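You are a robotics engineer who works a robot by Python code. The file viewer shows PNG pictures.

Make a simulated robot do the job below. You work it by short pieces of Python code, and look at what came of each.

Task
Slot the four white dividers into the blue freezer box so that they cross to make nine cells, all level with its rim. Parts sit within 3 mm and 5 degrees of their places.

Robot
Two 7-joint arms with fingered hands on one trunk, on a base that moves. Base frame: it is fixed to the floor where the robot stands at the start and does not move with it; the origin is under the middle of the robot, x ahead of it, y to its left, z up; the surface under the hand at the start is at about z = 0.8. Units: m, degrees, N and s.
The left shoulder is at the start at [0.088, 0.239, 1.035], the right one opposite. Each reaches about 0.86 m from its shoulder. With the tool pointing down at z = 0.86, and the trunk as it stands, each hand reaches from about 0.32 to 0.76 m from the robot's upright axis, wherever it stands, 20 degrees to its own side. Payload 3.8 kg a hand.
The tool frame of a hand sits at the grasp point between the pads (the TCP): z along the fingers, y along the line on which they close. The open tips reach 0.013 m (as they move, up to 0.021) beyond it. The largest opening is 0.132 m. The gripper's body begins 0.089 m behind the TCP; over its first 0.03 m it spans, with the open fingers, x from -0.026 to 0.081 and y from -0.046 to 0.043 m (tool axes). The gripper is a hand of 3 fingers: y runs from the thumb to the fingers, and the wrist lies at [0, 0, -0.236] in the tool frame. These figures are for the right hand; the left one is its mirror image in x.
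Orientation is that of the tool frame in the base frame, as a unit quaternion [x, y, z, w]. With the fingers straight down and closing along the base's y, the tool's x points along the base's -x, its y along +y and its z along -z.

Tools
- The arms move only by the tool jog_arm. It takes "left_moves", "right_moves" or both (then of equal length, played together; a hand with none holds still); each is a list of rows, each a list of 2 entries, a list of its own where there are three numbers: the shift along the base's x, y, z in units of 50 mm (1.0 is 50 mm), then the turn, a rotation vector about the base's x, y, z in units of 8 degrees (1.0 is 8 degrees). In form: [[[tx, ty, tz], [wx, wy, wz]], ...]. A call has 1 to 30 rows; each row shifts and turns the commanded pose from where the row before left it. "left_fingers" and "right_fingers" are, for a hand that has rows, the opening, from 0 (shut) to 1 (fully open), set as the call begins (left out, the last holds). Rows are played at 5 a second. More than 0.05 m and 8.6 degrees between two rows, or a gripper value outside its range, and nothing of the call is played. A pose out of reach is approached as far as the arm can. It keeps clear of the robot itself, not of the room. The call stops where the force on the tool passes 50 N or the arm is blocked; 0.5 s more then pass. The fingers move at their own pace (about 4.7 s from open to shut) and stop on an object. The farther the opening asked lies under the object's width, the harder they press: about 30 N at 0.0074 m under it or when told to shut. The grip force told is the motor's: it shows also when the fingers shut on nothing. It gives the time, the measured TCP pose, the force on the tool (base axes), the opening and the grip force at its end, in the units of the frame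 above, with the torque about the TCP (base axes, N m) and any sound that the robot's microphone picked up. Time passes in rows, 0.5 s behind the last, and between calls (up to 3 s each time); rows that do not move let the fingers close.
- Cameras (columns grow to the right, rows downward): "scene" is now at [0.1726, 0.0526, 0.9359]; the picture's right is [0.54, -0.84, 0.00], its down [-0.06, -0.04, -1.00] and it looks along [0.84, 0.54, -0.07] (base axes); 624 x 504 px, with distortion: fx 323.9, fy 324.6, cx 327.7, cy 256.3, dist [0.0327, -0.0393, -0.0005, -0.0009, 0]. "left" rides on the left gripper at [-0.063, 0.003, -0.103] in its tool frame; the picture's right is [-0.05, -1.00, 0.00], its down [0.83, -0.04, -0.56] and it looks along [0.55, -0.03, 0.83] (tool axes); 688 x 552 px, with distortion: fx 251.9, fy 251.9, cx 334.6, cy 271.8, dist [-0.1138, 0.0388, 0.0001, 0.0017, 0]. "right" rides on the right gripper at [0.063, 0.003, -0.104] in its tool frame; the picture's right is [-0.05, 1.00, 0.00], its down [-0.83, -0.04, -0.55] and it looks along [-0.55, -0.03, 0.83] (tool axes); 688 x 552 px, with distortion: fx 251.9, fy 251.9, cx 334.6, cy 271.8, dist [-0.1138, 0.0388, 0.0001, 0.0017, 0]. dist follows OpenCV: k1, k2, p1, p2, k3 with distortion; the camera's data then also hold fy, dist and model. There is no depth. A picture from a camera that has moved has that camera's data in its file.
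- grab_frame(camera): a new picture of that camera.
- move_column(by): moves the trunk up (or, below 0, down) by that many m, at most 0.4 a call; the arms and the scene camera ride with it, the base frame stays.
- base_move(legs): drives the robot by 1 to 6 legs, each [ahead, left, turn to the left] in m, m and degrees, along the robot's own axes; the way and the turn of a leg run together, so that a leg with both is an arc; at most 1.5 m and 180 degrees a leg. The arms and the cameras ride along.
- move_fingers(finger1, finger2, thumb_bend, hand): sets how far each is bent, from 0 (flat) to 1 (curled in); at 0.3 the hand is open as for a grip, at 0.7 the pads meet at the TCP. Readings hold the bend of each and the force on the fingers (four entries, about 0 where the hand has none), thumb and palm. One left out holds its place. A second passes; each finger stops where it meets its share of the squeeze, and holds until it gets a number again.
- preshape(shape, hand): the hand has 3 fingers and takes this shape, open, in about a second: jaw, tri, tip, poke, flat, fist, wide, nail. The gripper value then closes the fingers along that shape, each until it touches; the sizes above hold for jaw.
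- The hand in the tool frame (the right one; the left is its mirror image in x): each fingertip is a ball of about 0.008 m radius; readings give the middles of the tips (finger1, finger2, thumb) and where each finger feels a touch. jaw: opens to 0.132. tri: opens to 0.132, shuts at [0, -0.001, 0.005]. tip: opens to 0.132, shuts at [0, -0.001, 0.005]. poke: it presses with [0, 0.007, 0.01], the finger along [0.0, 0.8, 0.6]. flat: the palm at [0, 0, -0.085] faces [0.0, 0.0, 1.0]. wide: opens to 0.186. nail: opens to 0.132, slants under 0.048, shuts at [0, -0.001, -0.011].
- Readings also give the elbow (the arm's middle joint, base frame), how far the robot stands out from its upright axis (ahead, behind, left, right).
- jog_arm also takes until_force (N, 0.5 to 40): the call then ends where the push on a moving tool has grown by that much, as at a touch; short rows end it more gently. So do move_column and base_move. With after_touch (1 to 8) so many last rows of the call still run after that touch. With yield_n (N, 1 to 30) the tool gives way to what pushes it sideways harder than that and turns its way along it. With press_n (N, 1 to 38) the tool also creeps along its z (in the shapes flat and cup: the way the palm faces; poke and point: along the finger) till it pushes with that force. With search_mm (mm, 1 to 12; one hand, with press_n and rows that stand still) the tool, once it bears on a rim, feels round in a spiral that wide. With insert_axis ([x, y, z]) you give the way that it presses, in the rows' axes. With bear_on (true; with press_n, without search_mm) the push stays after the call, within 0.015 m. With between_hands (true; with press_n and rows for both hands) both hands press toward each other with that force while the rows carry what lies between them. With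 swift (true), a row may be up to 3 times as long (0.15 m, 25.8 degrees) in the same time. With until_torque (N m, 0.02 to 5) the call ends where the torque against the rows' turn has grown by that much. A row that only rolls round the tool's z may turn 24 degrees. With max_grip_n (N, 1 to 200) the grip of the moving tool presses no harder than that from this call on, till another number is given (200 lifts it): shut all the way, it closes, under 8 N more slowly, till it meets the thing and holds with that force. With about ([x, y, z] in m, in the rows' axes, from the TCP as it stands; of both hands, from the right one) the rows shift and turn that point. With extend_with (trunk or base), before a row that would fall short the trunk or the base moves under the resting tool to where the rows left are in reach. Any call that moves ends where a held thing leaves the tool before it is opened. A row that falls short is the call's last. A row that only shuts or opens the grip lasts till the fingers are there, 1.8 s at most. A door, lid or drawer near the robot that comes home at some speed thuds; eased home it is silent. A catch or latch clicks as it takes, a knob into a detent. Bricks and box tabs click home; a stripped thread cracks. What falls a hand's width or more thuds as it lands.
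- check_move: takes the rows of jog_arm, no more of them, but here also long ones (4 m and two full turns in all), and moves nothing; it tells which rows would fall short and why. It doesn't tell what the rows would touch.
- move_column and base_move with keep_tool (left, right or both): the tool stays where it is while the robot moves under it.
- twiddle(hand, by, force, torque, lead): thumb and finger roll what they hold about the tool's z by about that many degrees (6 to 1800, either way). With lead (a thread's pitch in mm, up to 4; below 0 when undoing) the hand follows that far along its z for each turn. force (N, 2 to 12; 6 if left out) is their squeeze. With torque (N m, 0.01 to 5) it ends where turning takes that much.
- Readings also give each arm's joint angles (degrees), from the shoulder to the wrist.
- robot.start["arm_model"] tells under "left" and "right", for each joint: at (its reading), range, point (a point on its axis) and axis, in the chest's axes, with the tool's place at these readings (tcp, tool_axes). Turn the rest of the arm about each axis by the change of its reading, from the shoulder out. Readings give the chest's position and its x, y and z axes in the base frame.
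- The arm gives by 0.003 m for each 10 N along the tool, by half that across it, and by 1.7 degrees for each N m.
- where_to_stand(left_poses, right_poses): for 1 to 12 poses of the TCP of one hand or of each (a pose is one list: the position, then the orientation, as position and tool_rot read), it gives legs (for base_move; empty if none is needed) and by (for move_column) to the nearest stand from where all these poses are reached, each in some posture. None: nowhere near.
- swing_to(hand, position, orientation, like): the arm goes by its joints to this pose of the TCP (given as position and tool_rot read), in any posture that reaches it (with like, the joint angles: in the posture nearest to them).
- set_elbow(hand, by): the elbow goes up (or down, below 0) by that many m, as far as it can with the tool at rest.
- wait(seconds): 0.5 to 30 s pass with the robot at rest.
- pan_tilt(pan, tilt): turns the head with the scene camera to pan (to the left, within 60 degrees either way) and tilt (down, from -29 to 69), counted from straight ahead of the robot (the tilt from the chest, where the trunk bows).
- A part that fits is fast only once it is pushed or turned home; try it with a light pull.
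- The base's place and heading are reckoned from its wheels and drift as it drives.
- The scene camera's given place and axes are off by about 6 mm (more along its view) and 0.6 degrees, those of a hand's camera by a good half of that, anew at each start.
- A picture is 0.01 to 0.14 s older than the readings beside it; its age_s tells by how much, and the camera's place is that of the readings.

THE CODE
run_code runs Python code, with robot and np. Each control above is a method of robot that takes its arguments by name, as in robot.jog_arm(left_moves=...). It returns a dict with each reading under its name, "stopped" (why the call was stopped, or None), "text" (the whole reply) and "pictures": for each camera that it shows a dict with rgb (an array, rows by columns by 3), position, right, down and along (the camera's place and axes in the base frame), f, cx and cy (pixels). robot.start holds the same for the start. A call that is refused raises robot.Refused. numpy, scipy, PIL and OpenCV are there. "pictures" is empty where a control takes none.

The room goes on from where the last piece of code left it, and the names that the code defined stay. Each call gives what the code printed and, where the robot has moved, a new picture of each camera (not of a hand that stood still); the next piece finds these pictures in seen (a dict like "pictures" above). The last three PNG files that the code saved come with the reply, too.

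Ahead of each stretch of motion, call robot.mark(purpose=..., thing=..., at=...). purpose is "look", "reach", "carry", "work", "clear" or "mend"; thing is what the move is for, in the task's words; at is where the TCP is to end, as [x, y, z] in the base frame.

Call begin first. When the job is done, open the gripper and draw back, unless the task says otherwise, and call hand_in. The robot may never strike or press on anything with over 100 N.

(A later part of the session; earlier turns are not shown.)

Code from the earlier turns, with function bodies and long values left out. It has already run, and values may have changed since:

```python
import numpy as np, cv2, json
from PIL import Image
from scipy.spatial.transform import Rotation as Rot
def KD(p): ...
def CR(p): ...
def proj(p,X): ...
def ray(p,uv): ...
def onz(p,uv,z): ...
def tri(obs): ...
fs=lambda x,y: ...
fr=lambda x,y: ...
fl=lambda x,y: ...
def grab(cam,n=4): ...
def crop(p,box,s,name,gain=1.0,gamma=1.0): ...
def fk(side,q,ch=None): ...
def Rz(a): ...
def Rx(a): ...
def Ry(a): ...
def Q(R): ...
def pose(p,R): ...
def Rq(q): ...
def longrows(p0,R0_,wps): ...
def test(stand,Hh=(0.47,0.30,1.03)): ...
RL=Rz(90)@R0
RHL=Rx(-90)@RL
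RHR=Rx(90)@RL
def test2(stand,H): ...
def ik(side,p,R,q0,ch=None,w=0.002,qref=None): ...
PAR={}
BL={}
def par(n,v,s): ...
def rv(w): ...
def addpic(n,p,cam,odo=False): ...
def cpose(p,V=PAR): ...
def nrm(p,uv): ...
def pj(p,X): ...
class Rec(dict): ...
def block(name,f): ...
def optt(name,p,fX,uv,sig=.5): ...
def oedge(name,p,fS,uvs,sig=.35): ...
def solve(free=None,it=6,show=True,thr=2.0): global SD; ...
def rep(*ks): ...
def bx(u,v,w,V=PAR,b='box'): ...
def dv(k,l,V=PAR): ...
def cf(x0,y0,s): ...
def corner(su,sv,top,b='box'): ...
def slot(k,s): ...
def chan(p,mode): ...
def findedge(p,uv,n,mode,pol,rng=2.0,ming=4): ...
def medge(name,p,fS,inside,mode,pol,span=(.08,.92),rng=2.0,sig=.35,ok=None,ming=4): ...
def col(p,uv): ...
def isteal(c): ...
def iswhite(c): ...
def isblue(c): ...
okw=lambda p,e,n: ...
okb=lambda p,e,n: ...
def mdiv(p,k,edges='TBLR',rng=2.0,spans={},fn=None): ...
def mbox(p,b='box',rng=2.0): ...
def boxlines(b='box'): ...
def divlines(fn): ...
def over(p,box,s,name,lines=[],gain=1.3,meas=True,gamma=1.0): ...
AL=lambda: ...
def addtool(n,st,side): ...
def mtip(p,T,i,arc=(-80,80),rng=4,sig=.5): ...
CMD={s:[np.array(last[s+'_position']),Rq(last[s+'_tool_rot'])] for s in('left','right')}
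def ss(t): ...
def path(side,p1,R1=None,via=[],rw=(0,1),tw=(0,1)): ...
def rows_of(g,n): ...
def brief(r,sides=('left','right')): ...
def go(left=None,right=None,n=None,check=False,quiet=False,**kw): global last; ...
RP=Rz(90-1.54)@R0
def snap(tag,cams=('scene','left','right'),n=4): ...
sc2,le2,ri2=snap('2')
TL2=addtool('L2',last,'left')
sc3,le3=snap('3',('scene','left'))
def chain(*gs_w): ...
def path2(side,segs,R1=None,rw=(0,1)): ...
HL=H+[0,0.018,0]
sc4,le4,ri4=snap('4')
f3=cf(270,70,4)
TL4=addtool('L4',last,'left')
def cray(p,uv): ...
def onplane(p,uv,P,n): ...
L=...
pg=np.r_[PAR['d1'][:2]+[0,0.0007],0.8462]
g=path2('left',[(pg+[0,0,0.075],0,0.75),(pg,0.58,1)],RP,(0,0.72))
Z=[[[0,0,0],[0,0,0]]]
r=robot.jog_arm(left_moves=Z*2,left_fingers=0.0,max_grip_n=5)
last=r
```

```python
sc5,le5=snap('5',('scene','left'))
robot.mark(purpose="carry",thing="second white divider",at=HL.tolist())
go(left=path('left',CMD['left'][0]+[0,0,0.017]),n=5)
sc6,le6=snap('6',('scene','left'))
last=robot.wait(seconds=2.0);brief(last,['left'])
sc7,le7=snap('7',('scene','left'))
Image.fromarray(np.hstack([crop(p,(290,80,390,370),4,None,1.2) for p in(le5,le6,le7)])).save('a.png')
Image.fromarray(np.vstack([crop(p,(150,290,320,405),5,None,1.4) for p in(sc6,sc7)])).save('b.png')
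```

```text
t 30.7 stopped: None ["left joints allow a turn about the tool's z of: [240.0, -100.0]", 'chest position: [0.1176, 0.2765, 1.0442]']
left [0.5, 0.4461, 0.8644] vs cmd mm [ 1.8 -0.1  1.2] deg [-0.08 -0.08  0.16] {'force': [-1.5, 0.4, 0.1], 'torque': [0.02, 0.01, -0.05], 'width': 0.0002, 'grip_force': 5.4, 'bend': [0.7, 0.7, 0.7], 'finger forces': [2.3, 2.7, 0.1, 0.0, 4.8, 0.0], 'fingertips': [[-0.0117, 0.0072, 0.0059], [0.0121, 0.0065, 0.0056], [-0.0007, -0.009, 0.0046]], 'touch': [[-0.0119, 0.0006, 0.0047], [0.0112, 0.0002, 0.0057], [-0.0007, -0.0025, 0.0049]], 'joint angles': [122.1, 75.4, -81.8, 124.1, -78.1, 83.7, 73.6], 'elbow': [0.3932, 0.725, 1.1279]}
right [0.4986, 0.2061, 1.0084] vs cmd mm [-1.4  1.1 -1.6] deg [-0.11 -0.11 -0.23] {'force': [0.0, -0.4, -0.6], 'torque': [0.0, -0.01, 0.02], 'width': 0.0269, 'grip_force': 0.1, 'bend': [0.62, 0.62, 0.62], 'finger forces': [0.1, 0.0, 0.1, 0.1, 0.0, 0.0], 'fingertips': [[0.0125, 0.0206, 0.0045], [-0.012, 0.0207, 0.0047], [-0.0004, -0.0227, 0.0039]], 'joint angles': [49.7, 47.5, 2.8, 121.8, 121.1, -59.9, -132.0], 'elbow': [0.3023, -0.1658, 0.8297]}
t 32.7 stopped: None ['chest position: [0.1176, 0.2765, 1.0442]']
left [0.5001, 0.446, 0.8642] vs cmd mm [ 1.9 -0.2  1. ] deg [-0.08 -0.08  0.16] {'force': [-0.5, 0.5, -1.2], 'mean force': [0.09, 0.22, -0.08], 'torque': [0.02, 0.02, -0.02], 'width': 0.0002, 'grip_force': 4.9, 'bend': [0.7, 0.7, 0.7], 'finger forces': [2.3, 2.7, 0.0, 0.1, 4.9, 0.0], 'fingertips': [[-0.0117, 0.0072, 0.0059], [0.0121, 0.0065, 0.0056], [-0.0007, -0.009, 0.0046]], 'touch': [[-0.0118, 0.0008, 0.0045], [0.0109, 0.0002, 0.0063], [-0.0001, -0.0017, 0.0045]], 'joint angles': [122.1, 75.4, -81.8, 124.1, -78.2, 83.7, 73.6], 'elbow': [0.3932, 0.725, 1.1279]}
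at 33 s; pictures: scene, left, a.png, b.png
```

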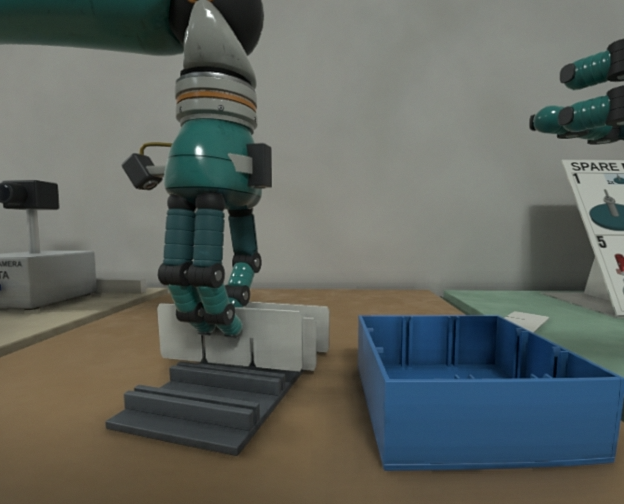

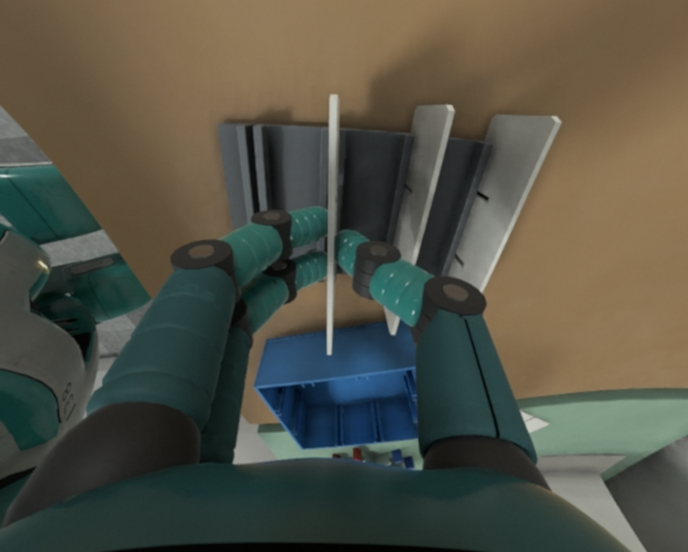

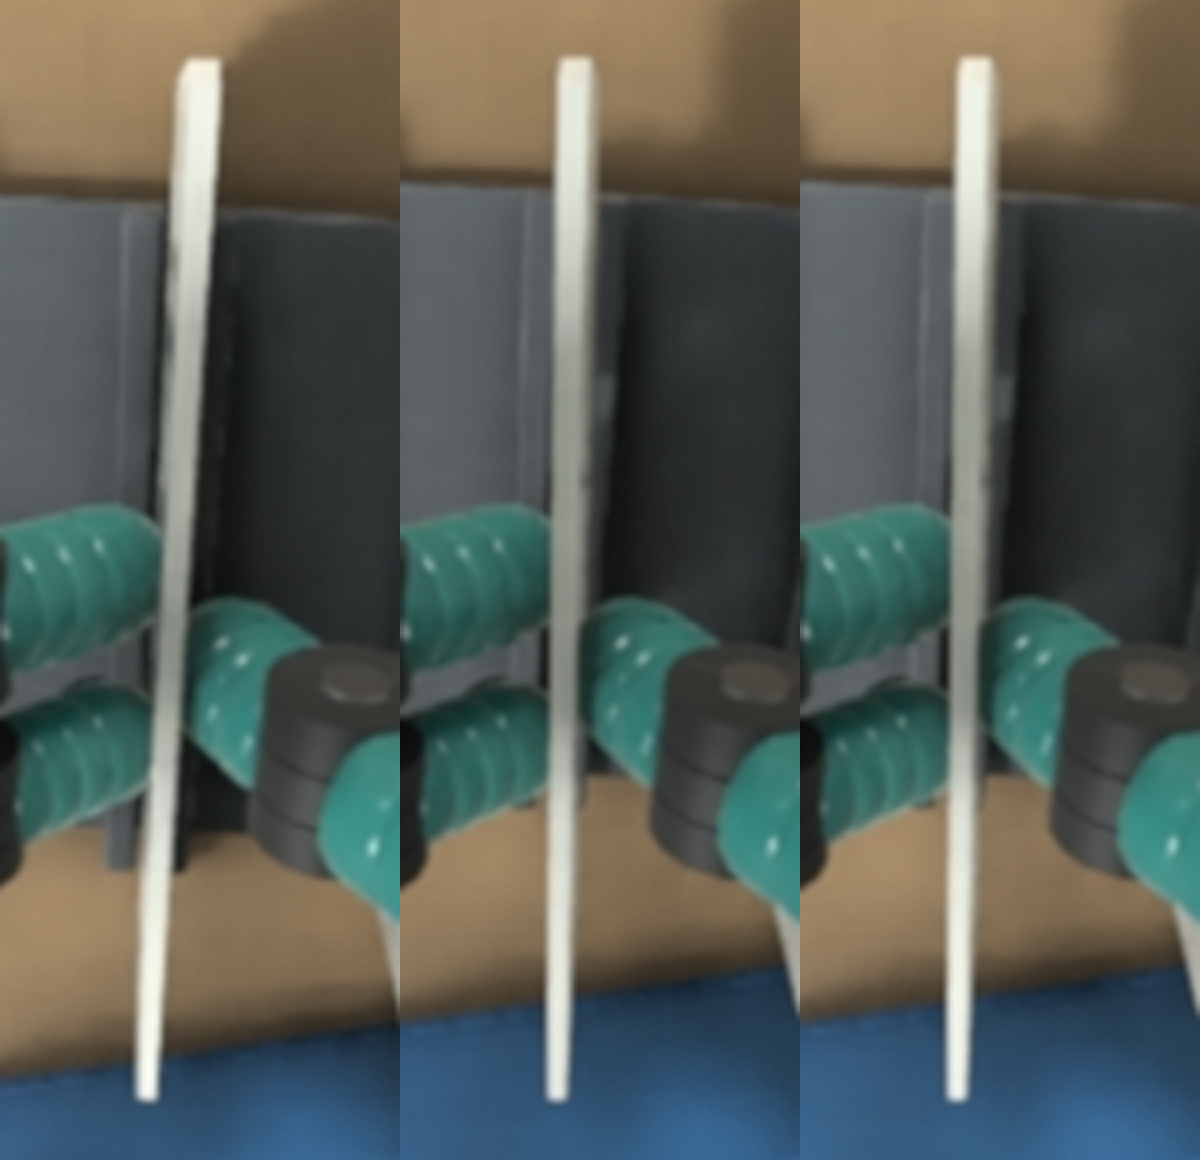

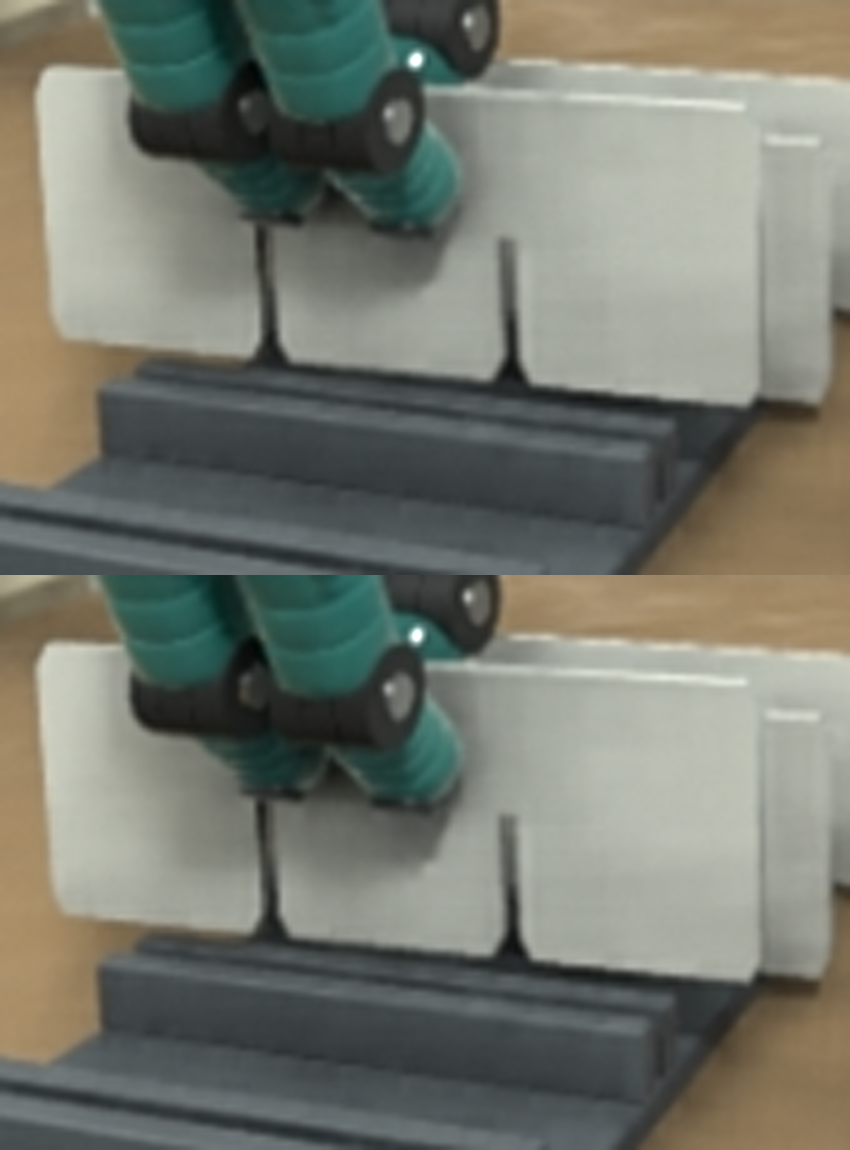

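```python
par('ch',[.0024,.004],[.001,.0015])
def mheld(p,k,rng=2.5,fn=None):
    fn=fn or (lambda l,V=PAR:dv(k,l,V))
    o=fn([0,0,0]);Rm=np.array([fn(e)-o for e in np.eye(3)]).T;c=Rm.T@(cpose(p)[1]-o);D=PAR['dd'];zs=np.sign(c[2]);ys=np.sign(c[1])
    for sx in(-1,1):
        z=-zs if sx*c[0]>D[2] else zs
        medge(k+'s%d'%sx,p,lambda V,sx=sx,z=z:[fn([sx*V['dd'][2],y*V['dd'][0],z*V['dd'][1]],V) for y in(-1,1)],fn([0,0,z*D[1]]),'L',1,(.06,.94),rng,ok=okw)
        if z!=zs: medge(k+'f%d'%sx,p,lambda V,sx=sx:[fn([sx*V['dd'][2],y*V['dd'][0],zs*V['dd'][1]],V) for y in(ys,-ys)],fn([0,0,zs*D[1]]),'L',1,(.9,.975),rng,sig=.7,ok=okw)
        else: BL.pop(p['name']+':'+k+'f%d'%sx,None)
    for nm,fS in(('far',lambda V:[fn([x*V['dd'][2],-ys*(V['dd'][0]-V['ch'][0]),zs*V['dd'][1]],V) for x in(-1,1)]),
                 ('near',lambda V:[fn([x*V['dd'][2],ys*V['dd'][0],(zs if abs(c[1])<D[0] else -zs)*(V['dd'][1]-V['ch'][1])],V) for x in(-1,1)])):
        medge(k+nm,p,fS,o,'L',1,(.4,.6),rng,sig=.7,ok=okw)
def inhand(k,T):
    o=T([0,0,0]);Rt=np.array([T(e)-o for e in np.eye(3)]).T
    return Rt.T@(PAR[k][:3]-o),Rt.T@rv(PAR[k][3:])
for t,s,l in(('6',sc6,le6),('7',sc7,le7)):
    k='h'+t;par(k,PAR['d1']+[.002,-.001,.017,0,-0.05,0.02],[.005,.005,.005,.05,.3,.08]);mbox(s);mbox(l)
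    for kk in('d2','d3'): mdiv(l,kk,'TL')
    for rng in(4,2,2):
        mdiv(s,k,'LB',rng);mheld(l,k,rng);solve(free=[k,'n_le'+t,'n_sc'+t],it=3,show=rng==2)
    print(PAR[k][:3],np.degrees(PAR[k][3:]),SD[k])
over(sc7,(150,290,320,405),8,'a.png',divlines(lambda l:dv('h7',l)))
over(le7,(240,80,560,460),4,'b.png',divlines(lambda l:dv('h7',l)))
```

```text
bad: []
bad: []
[0.5001 0.4447 0.8472] [-0.4558 -0.6543  0.424 ] [0.0001 0.0002 0.0002 0.0043 0.0031 0.0017]
bad: []
bad: []
[0.5002 0.4446 0.847 ] [-0.4643 -0.6702  0.4312] [0.0001 0.0001 0.0002 0.0042 0.0031 0.0017]
at 33 s; pictures: a.png, b.png
```

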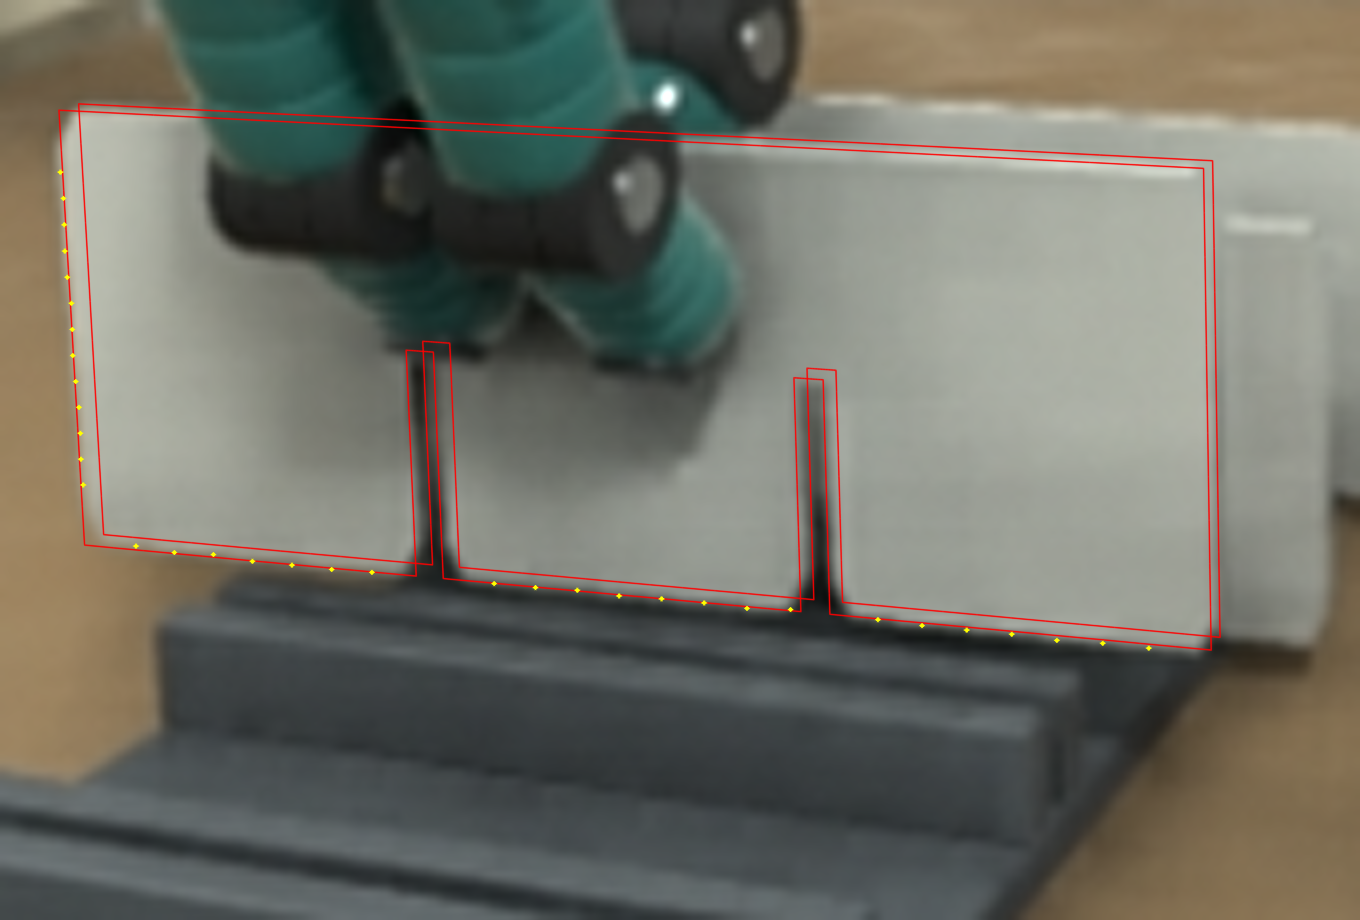

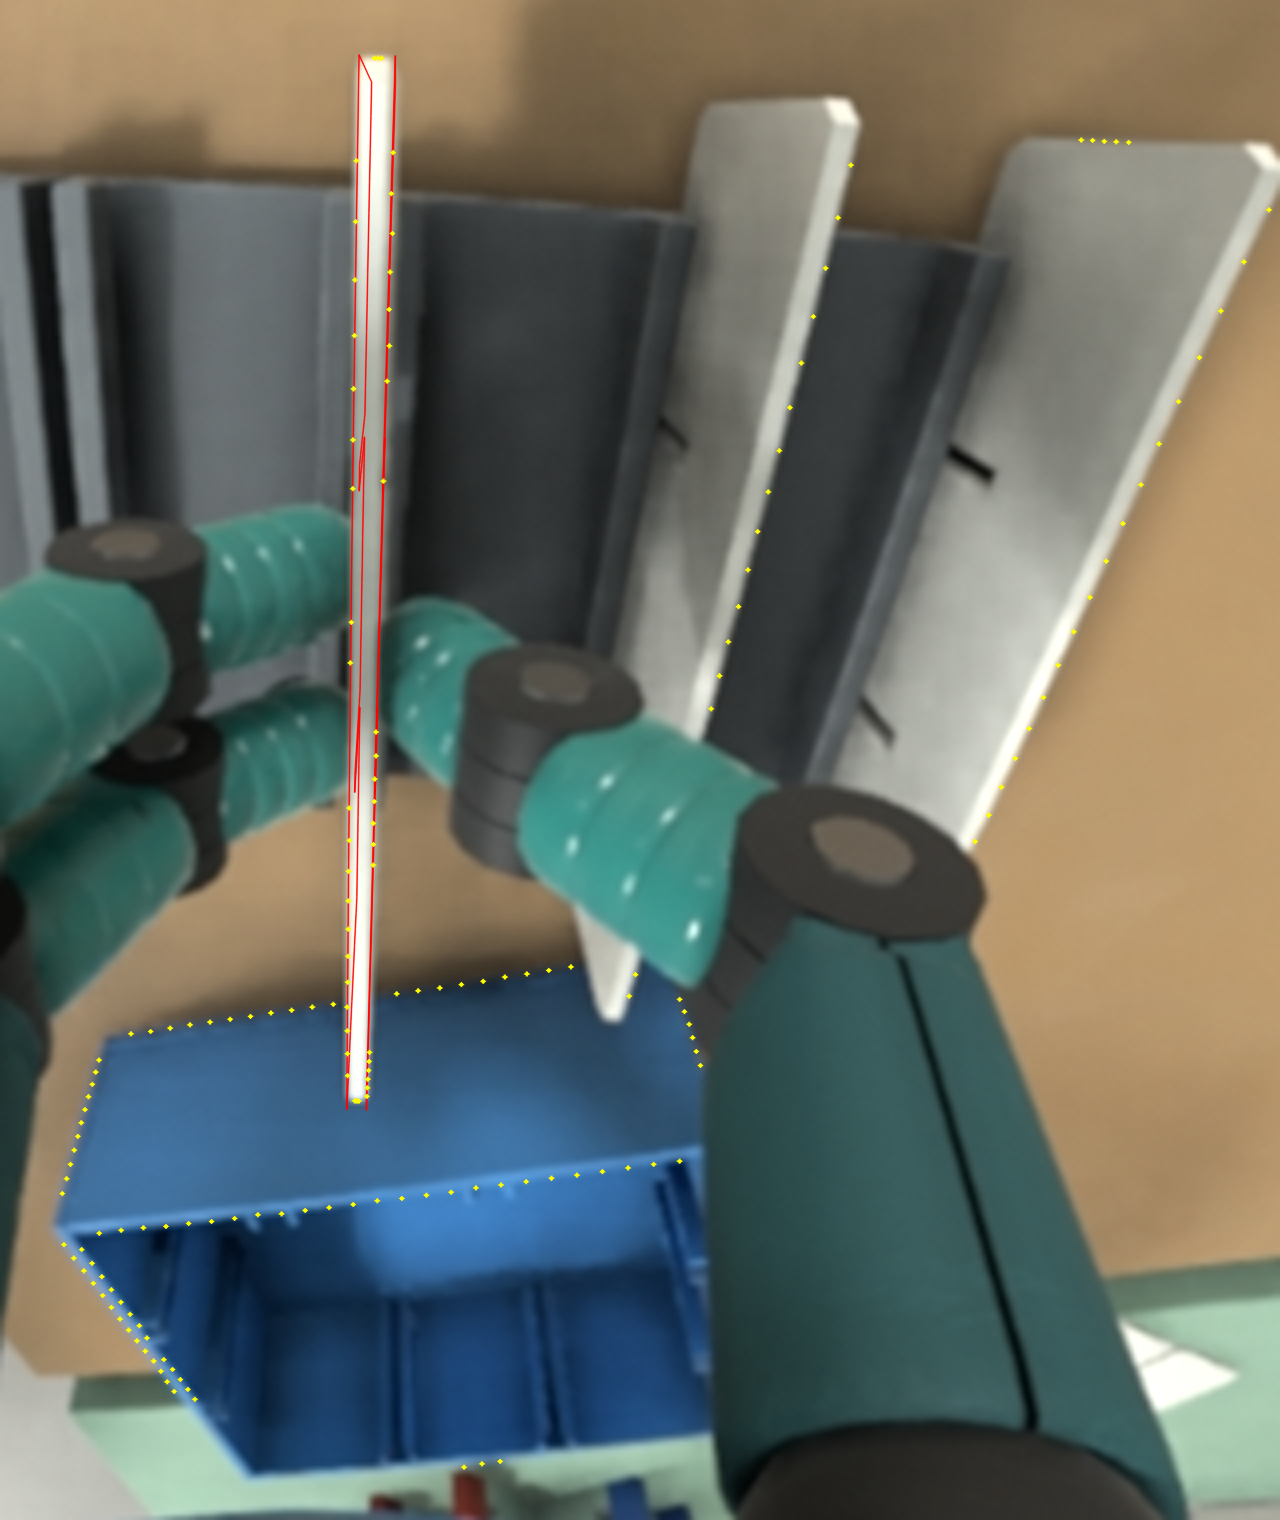

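```python
H=np.array([0.50,0.335,1.005]);HL=H+[0,0.017,0]
robot.mark(purpose="carry",thing="second white divider",at=HL.tolist())
p0=CMD['left'][0]
g=path2('left',[(p0+[0,0,0.07],0,0.7),([0.50,0.395,0.975],0.15,1)],Rx(-50)@RL,(0.15,1))
go(left=g,n=17)
le8,=snap('8',('left',))
Image.fromarray(np.hstack([crop(p,(290,80,390,370),4,None,1.2) for p in(le7,le8)])).save('a.png')
```

```text
t 36.4 stopped: None ["left joints allow a turn about the tool's z of: [240.0, -140.0]", 'chest position: [0.1176, 0.2765, 1.0442]']
left [0.4999, 0.3954, 0.9753] vs cmd mm [-0.1  0.4  0.3] deg [ 0.21 -0.    0.18] {'force': [-0.5, 0.3, -0.4], 'torque': [0.01, 0.02, 0.0], 'width': 0.0002, 'grip_force': 5.3, 'bend': [0.7, 0.7, 0.7], 'finger forces': [2.5, 2.8, 0.0, 0.0, 5.4, 0.0], 'fingertips': [[-0.0117, 0.0072, 0.0059], [0.0121, 0.0065, 0.0056], [-0.0007, -0.009, 0.0046]], 'touch': [[-0.0122, 0.0009, 0.004], [0.0116, 0.0004, 0.0045], [0.0003, -0.002, 0.0037]], 'joint angles': [108.5, 95.9, -66.9, 122.2, -40.1, 52.6, 41.0], 'elbow': [0.2976, 0.7979, 1.118]}
right [0.4987, 0.2061, 1.0084] vs cmd mm [-1.3  1.1 -1.6] deg [-0.17 -0.17 -0.06] {'force': [0.2, -0.6, 0.3], 'torque': [-0.01, 0.02, -0.01], 'width': 0.0269, 'grip_force': 0.2, 'bend': [0.62, 0.62, 0.62], 'finger forces': [0.1, 0.0, 0.1, 0.0, 0.0, 0.0], 'fingertips': [[0.0125, 0.0206, 0.0045], [-0.012, 0.0207, 0.0047], [-0.0004, -0.0227, 0.0039]], 'joint angles': [49.7, 47.5, 2.8, 121.8, 121.1, -59.9, -132.0], 'elbow': [0.3023, -0.1658, 0.8297]}
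at 36 s; pictures: scene, left, a.png
```

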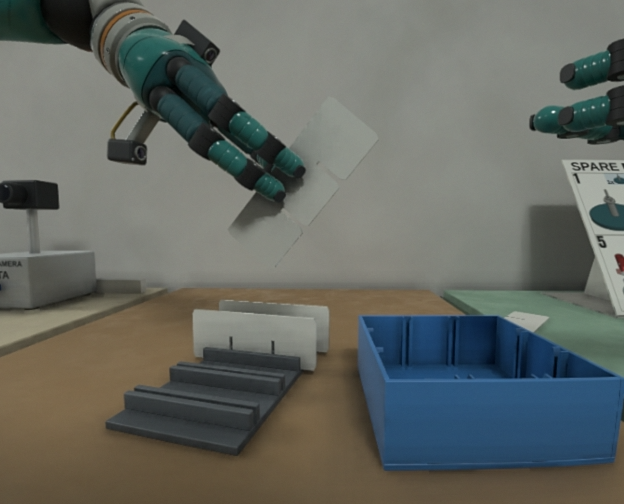

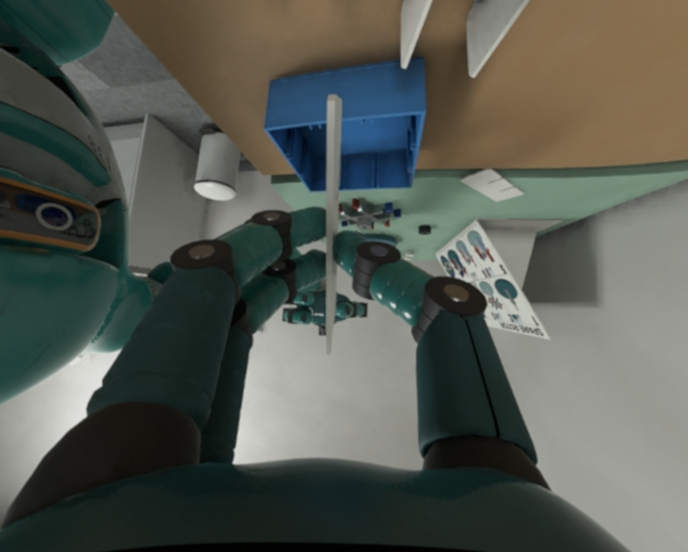

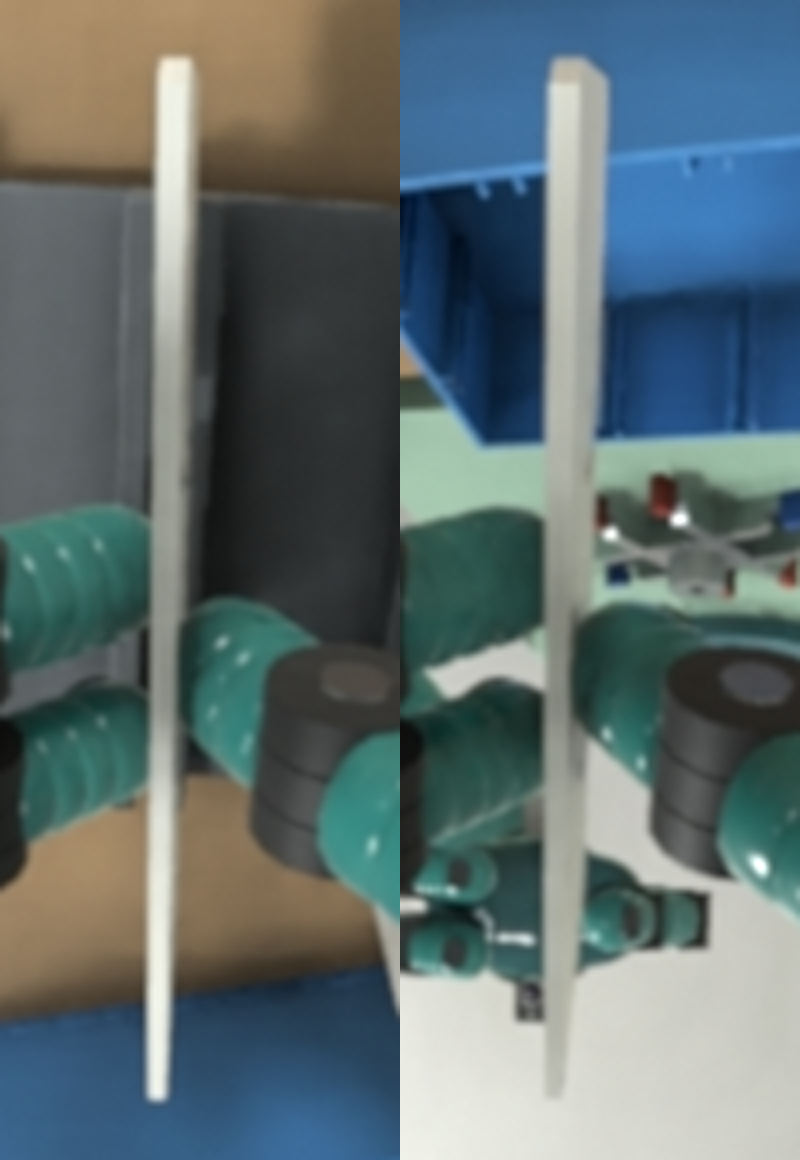

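```python
sc8,ri8=snap('8',('scene','right'))
def carrypar(k,kold,pold,pnew,sig=[.005]*3+[.2]*3):
    Ra,ta=cpose(pold);Rb,tb=cpose(pnew);M=Rb@Ra.T
    par(k,np.r_[M@(PAR[kold][:3]-ta)+tb,Rot.from_matrix(M@rv(PAR[kold][3:])).as_rotvec()],sig)
def ihrep(k,st,side,flip=False):
    Rt=Rq(st[side+'_tool_rot']);o=Rt.T@(PAR[k][:3]-st[side+'_position']);M=Rt.T@rv(PAR[k][3:]);N=np.round(M)
    print(k,'in hand mm',(o*1e3).round(1),'rot about tool xyz deg',np.degrees(Rot.from_matrix(M@N.T).as_rotvec()).round(2))
def twist(k,w):
    PAR[k][3:]=Rot.from_matrix(rv(PAR[k][3:])@rv(np.radians(w))).as_rotvec()
carrypar('h8','h7',le7,le8);twist('h8',[0,-3,0])
for rng in(4,2,2):
    mheld(le8,'h8',rng);solve(free=['h8'],it=3)
ihrep('h7',le7['st'],'left');ihrep('h8',le8['st'],'left');print(SD['h8'])
over(le8,(290,80,390,370),4,'a.png',divlines(lambda l:dv('h8',l)))
crop(le8,(440,145,560,225),12,'b.png',1.2)
over(ri8,(200,0,480,280),4,'c.png',divlines(lambda l:dv('h8',l)))
```

```text
bad: [('le8:h8s-1', 3.5), ('le8:h8s1', 2.1), ('le8:h8f1', 3.6)]
bad: []
bad: []
h7 in hand mm [ 1.4 -0.1 17.2] rot about tool xyz deg [ 0.6   0.37 -1.81]
h8 in hand mm [ 2.2 -1.6 16.3] rot about tool xyz deg [ 3.82  0.88 -2.28]
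[0.0001 0.004  0.0038 0.1041 0.0067 0.0097]
at 36 s; pictures: a.png, b.png, c.png
```

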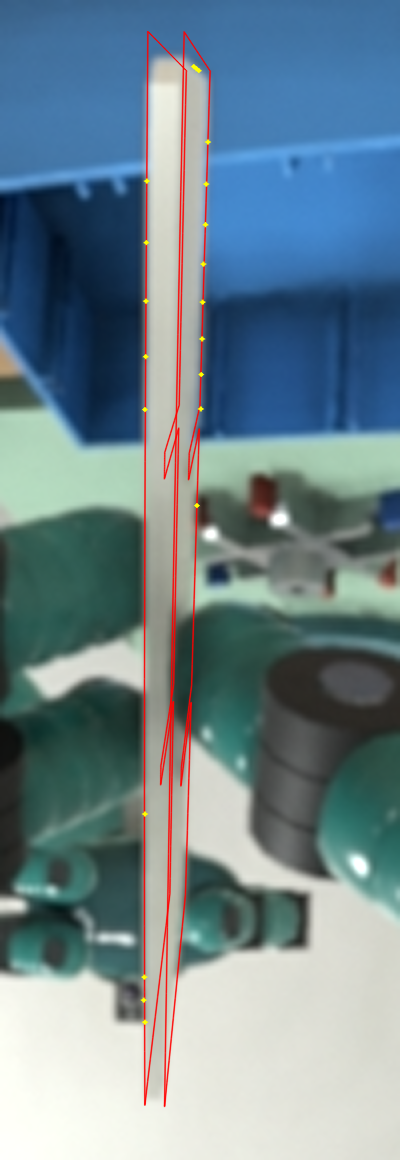

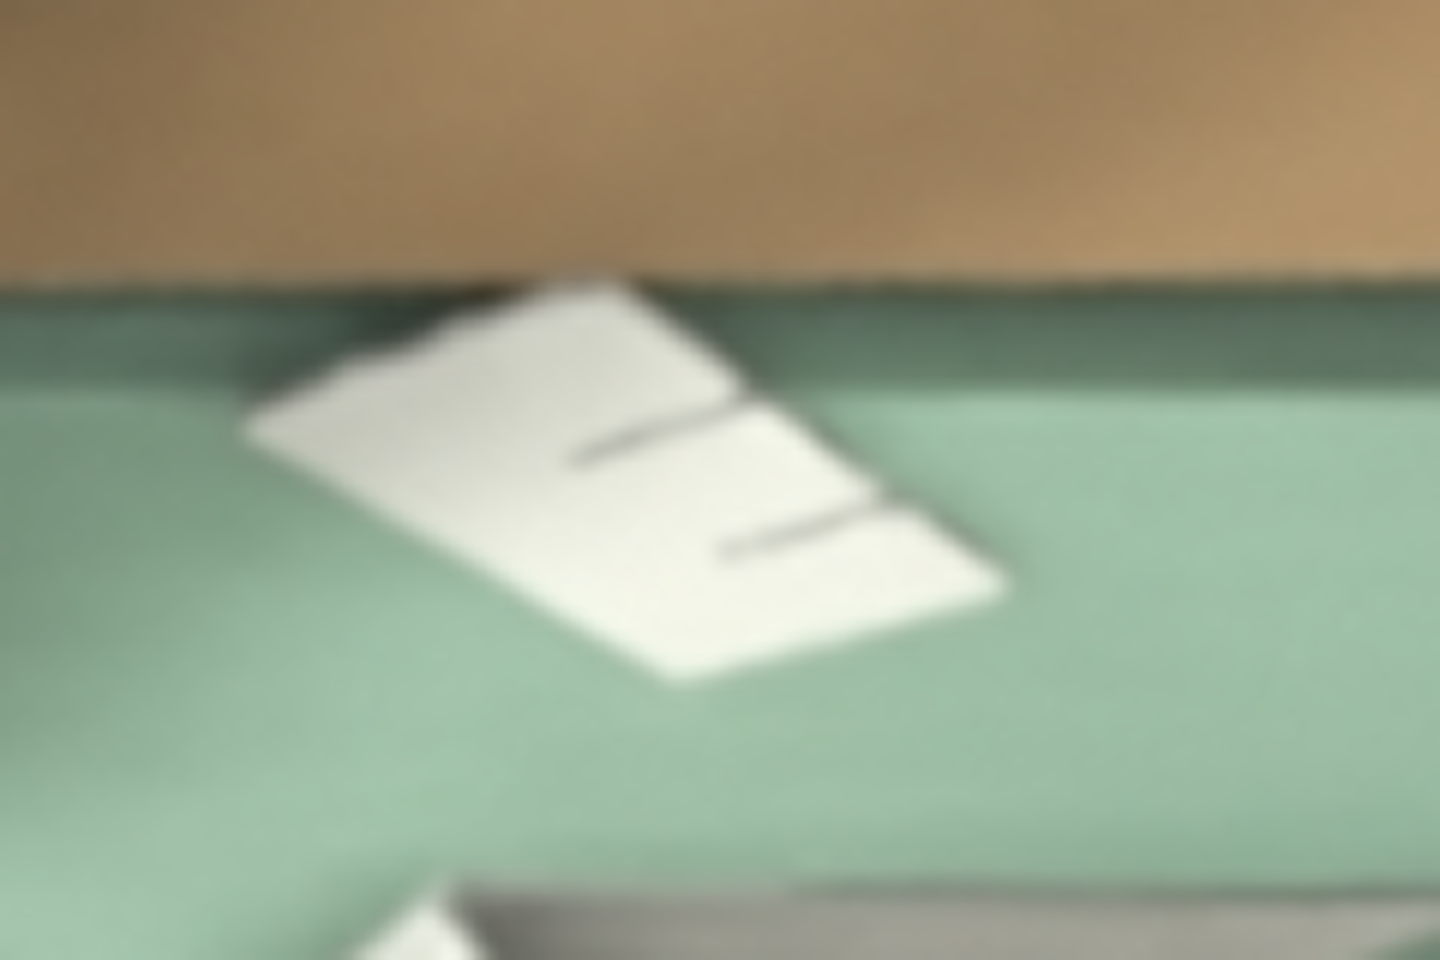

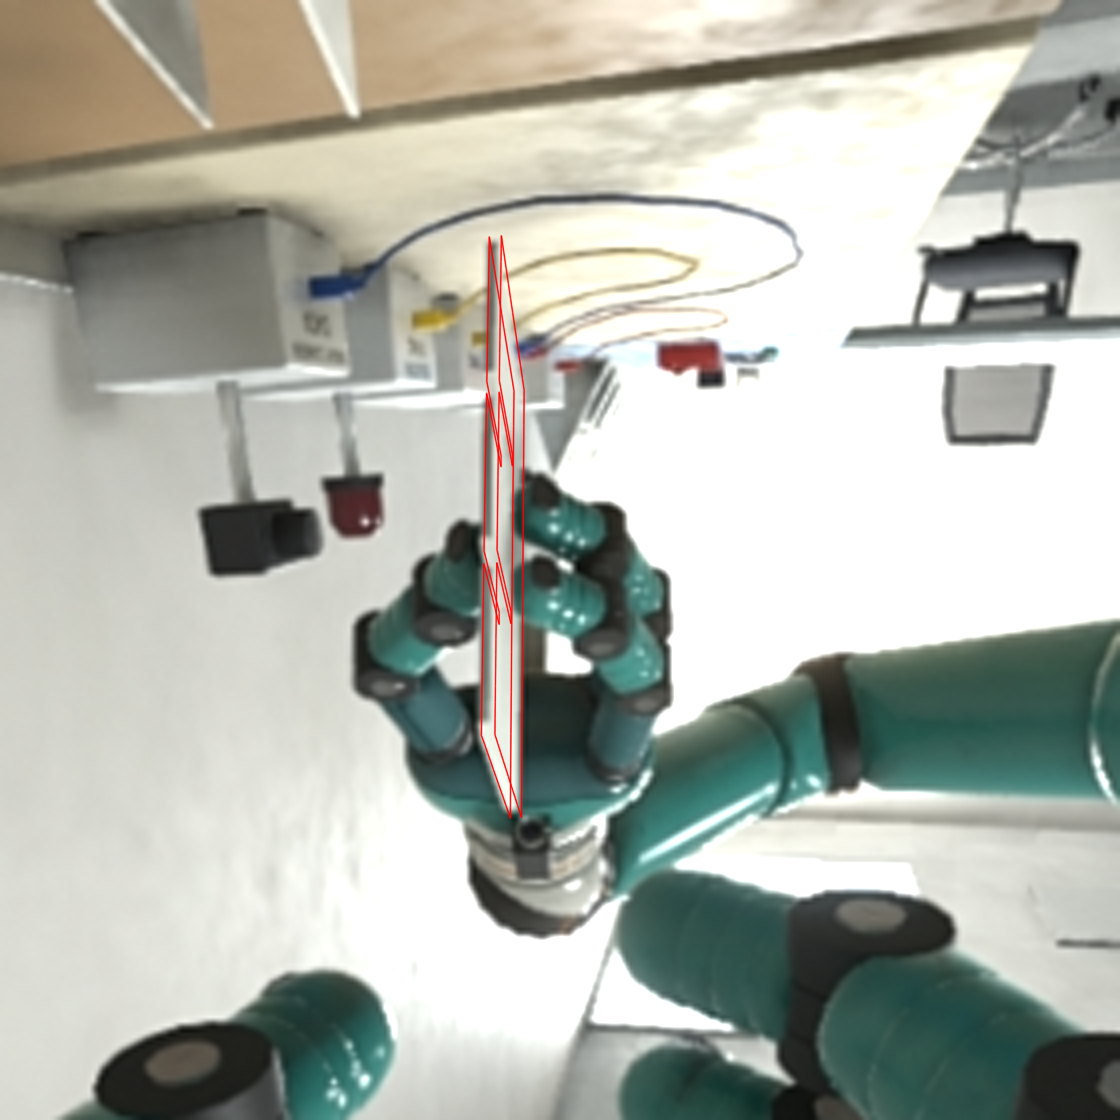

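```python
go(left=path('left',HL,RHL),right=path('right',H+[0.003,-0.06,0],RHR),n=12)
sc9,le9,ri9=snap('9')
carrypar('h9','h8',le8,le9)
over(le9,(290,80,390,370),4,'a.png',divlines(lambda l:dv('h9',l)))
over(sc9,(300,20,500,240),6,'b.png',divlines(lambda l:dv('h9',l)),1.5)
over(ri9,(260,60,420,340),4,'c.png',divlines(lambda l:dv('h9',l)),1.0)
```

```text
t 39.2 stopped: None ["left joints allow a turn about the tool's z of: [230.0, -210.0]", "right joints allow a turn about the tool's z of: [340.0, -50.0]", 'chest position: [0.1176, 0.2765, 1.0444]']
left [0.5002, 0.3536, 1.0052] vs cmd mm [0.2 1.6 0.2] deg [-0.23 -0.11  0.11] {'force': [-0.9, 0.0, -0.6], 'torque': [-0.02, 0.05, -0.02], 'width': 0.0002, 'grip_force': 5.3, 'bend': [0.7, 0.7, 0.7], 'finger forces': [2.6, 2.8, 0.1, 0.0, 5.4, 0.0], 'fingertips': [[-0.0117, 0.0072, 0.0059], [0.0121, 0.0065, 0.0056], [-0.0007, -0.009, 0.0046]], 'touch': [[-0.0122, 0.001, 0.0052], [0.0109, -0.0002, 0.0045], [0.0003, -0.0015, 0.0044]], 'joint angles': [79.4, 91.3, -55.9, 122.7, 11.8, 38.1, -16.6], 'elbow': [0.2992, 0.8054, 1.056]}
right [0.503, 0.2765, 1.0047] vs cmd mm [ 0.   1.5 -0.3] deg [-0.06 -0.06 -0.06] {'force': [-0.2, -0.8, 0.7], 'torque': [0.04, -0.03, -0.01], 'width': 0.0269, 'grip_force': 0.0, 'bend': [0.62, 0.62, 0.62], 'finger forces': [0.1, 0.0, 0.0, 0.1, 0.1, 0.0], 'fingertips': [[0.0125, 0.0206, 0.0045], [-0.012, 0.0207, 0.0047], [-0.0004, -0.0227, 0.0039]], 'joint angles': [56.9, 43.7, -9.3, 122.9, 110.6, -51.6, -126.6], 'elbow': [0.3374, -0.136, 0.8291]}
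at 39 s; pictures: scene, right, left, a.png, b.png, c.png
```

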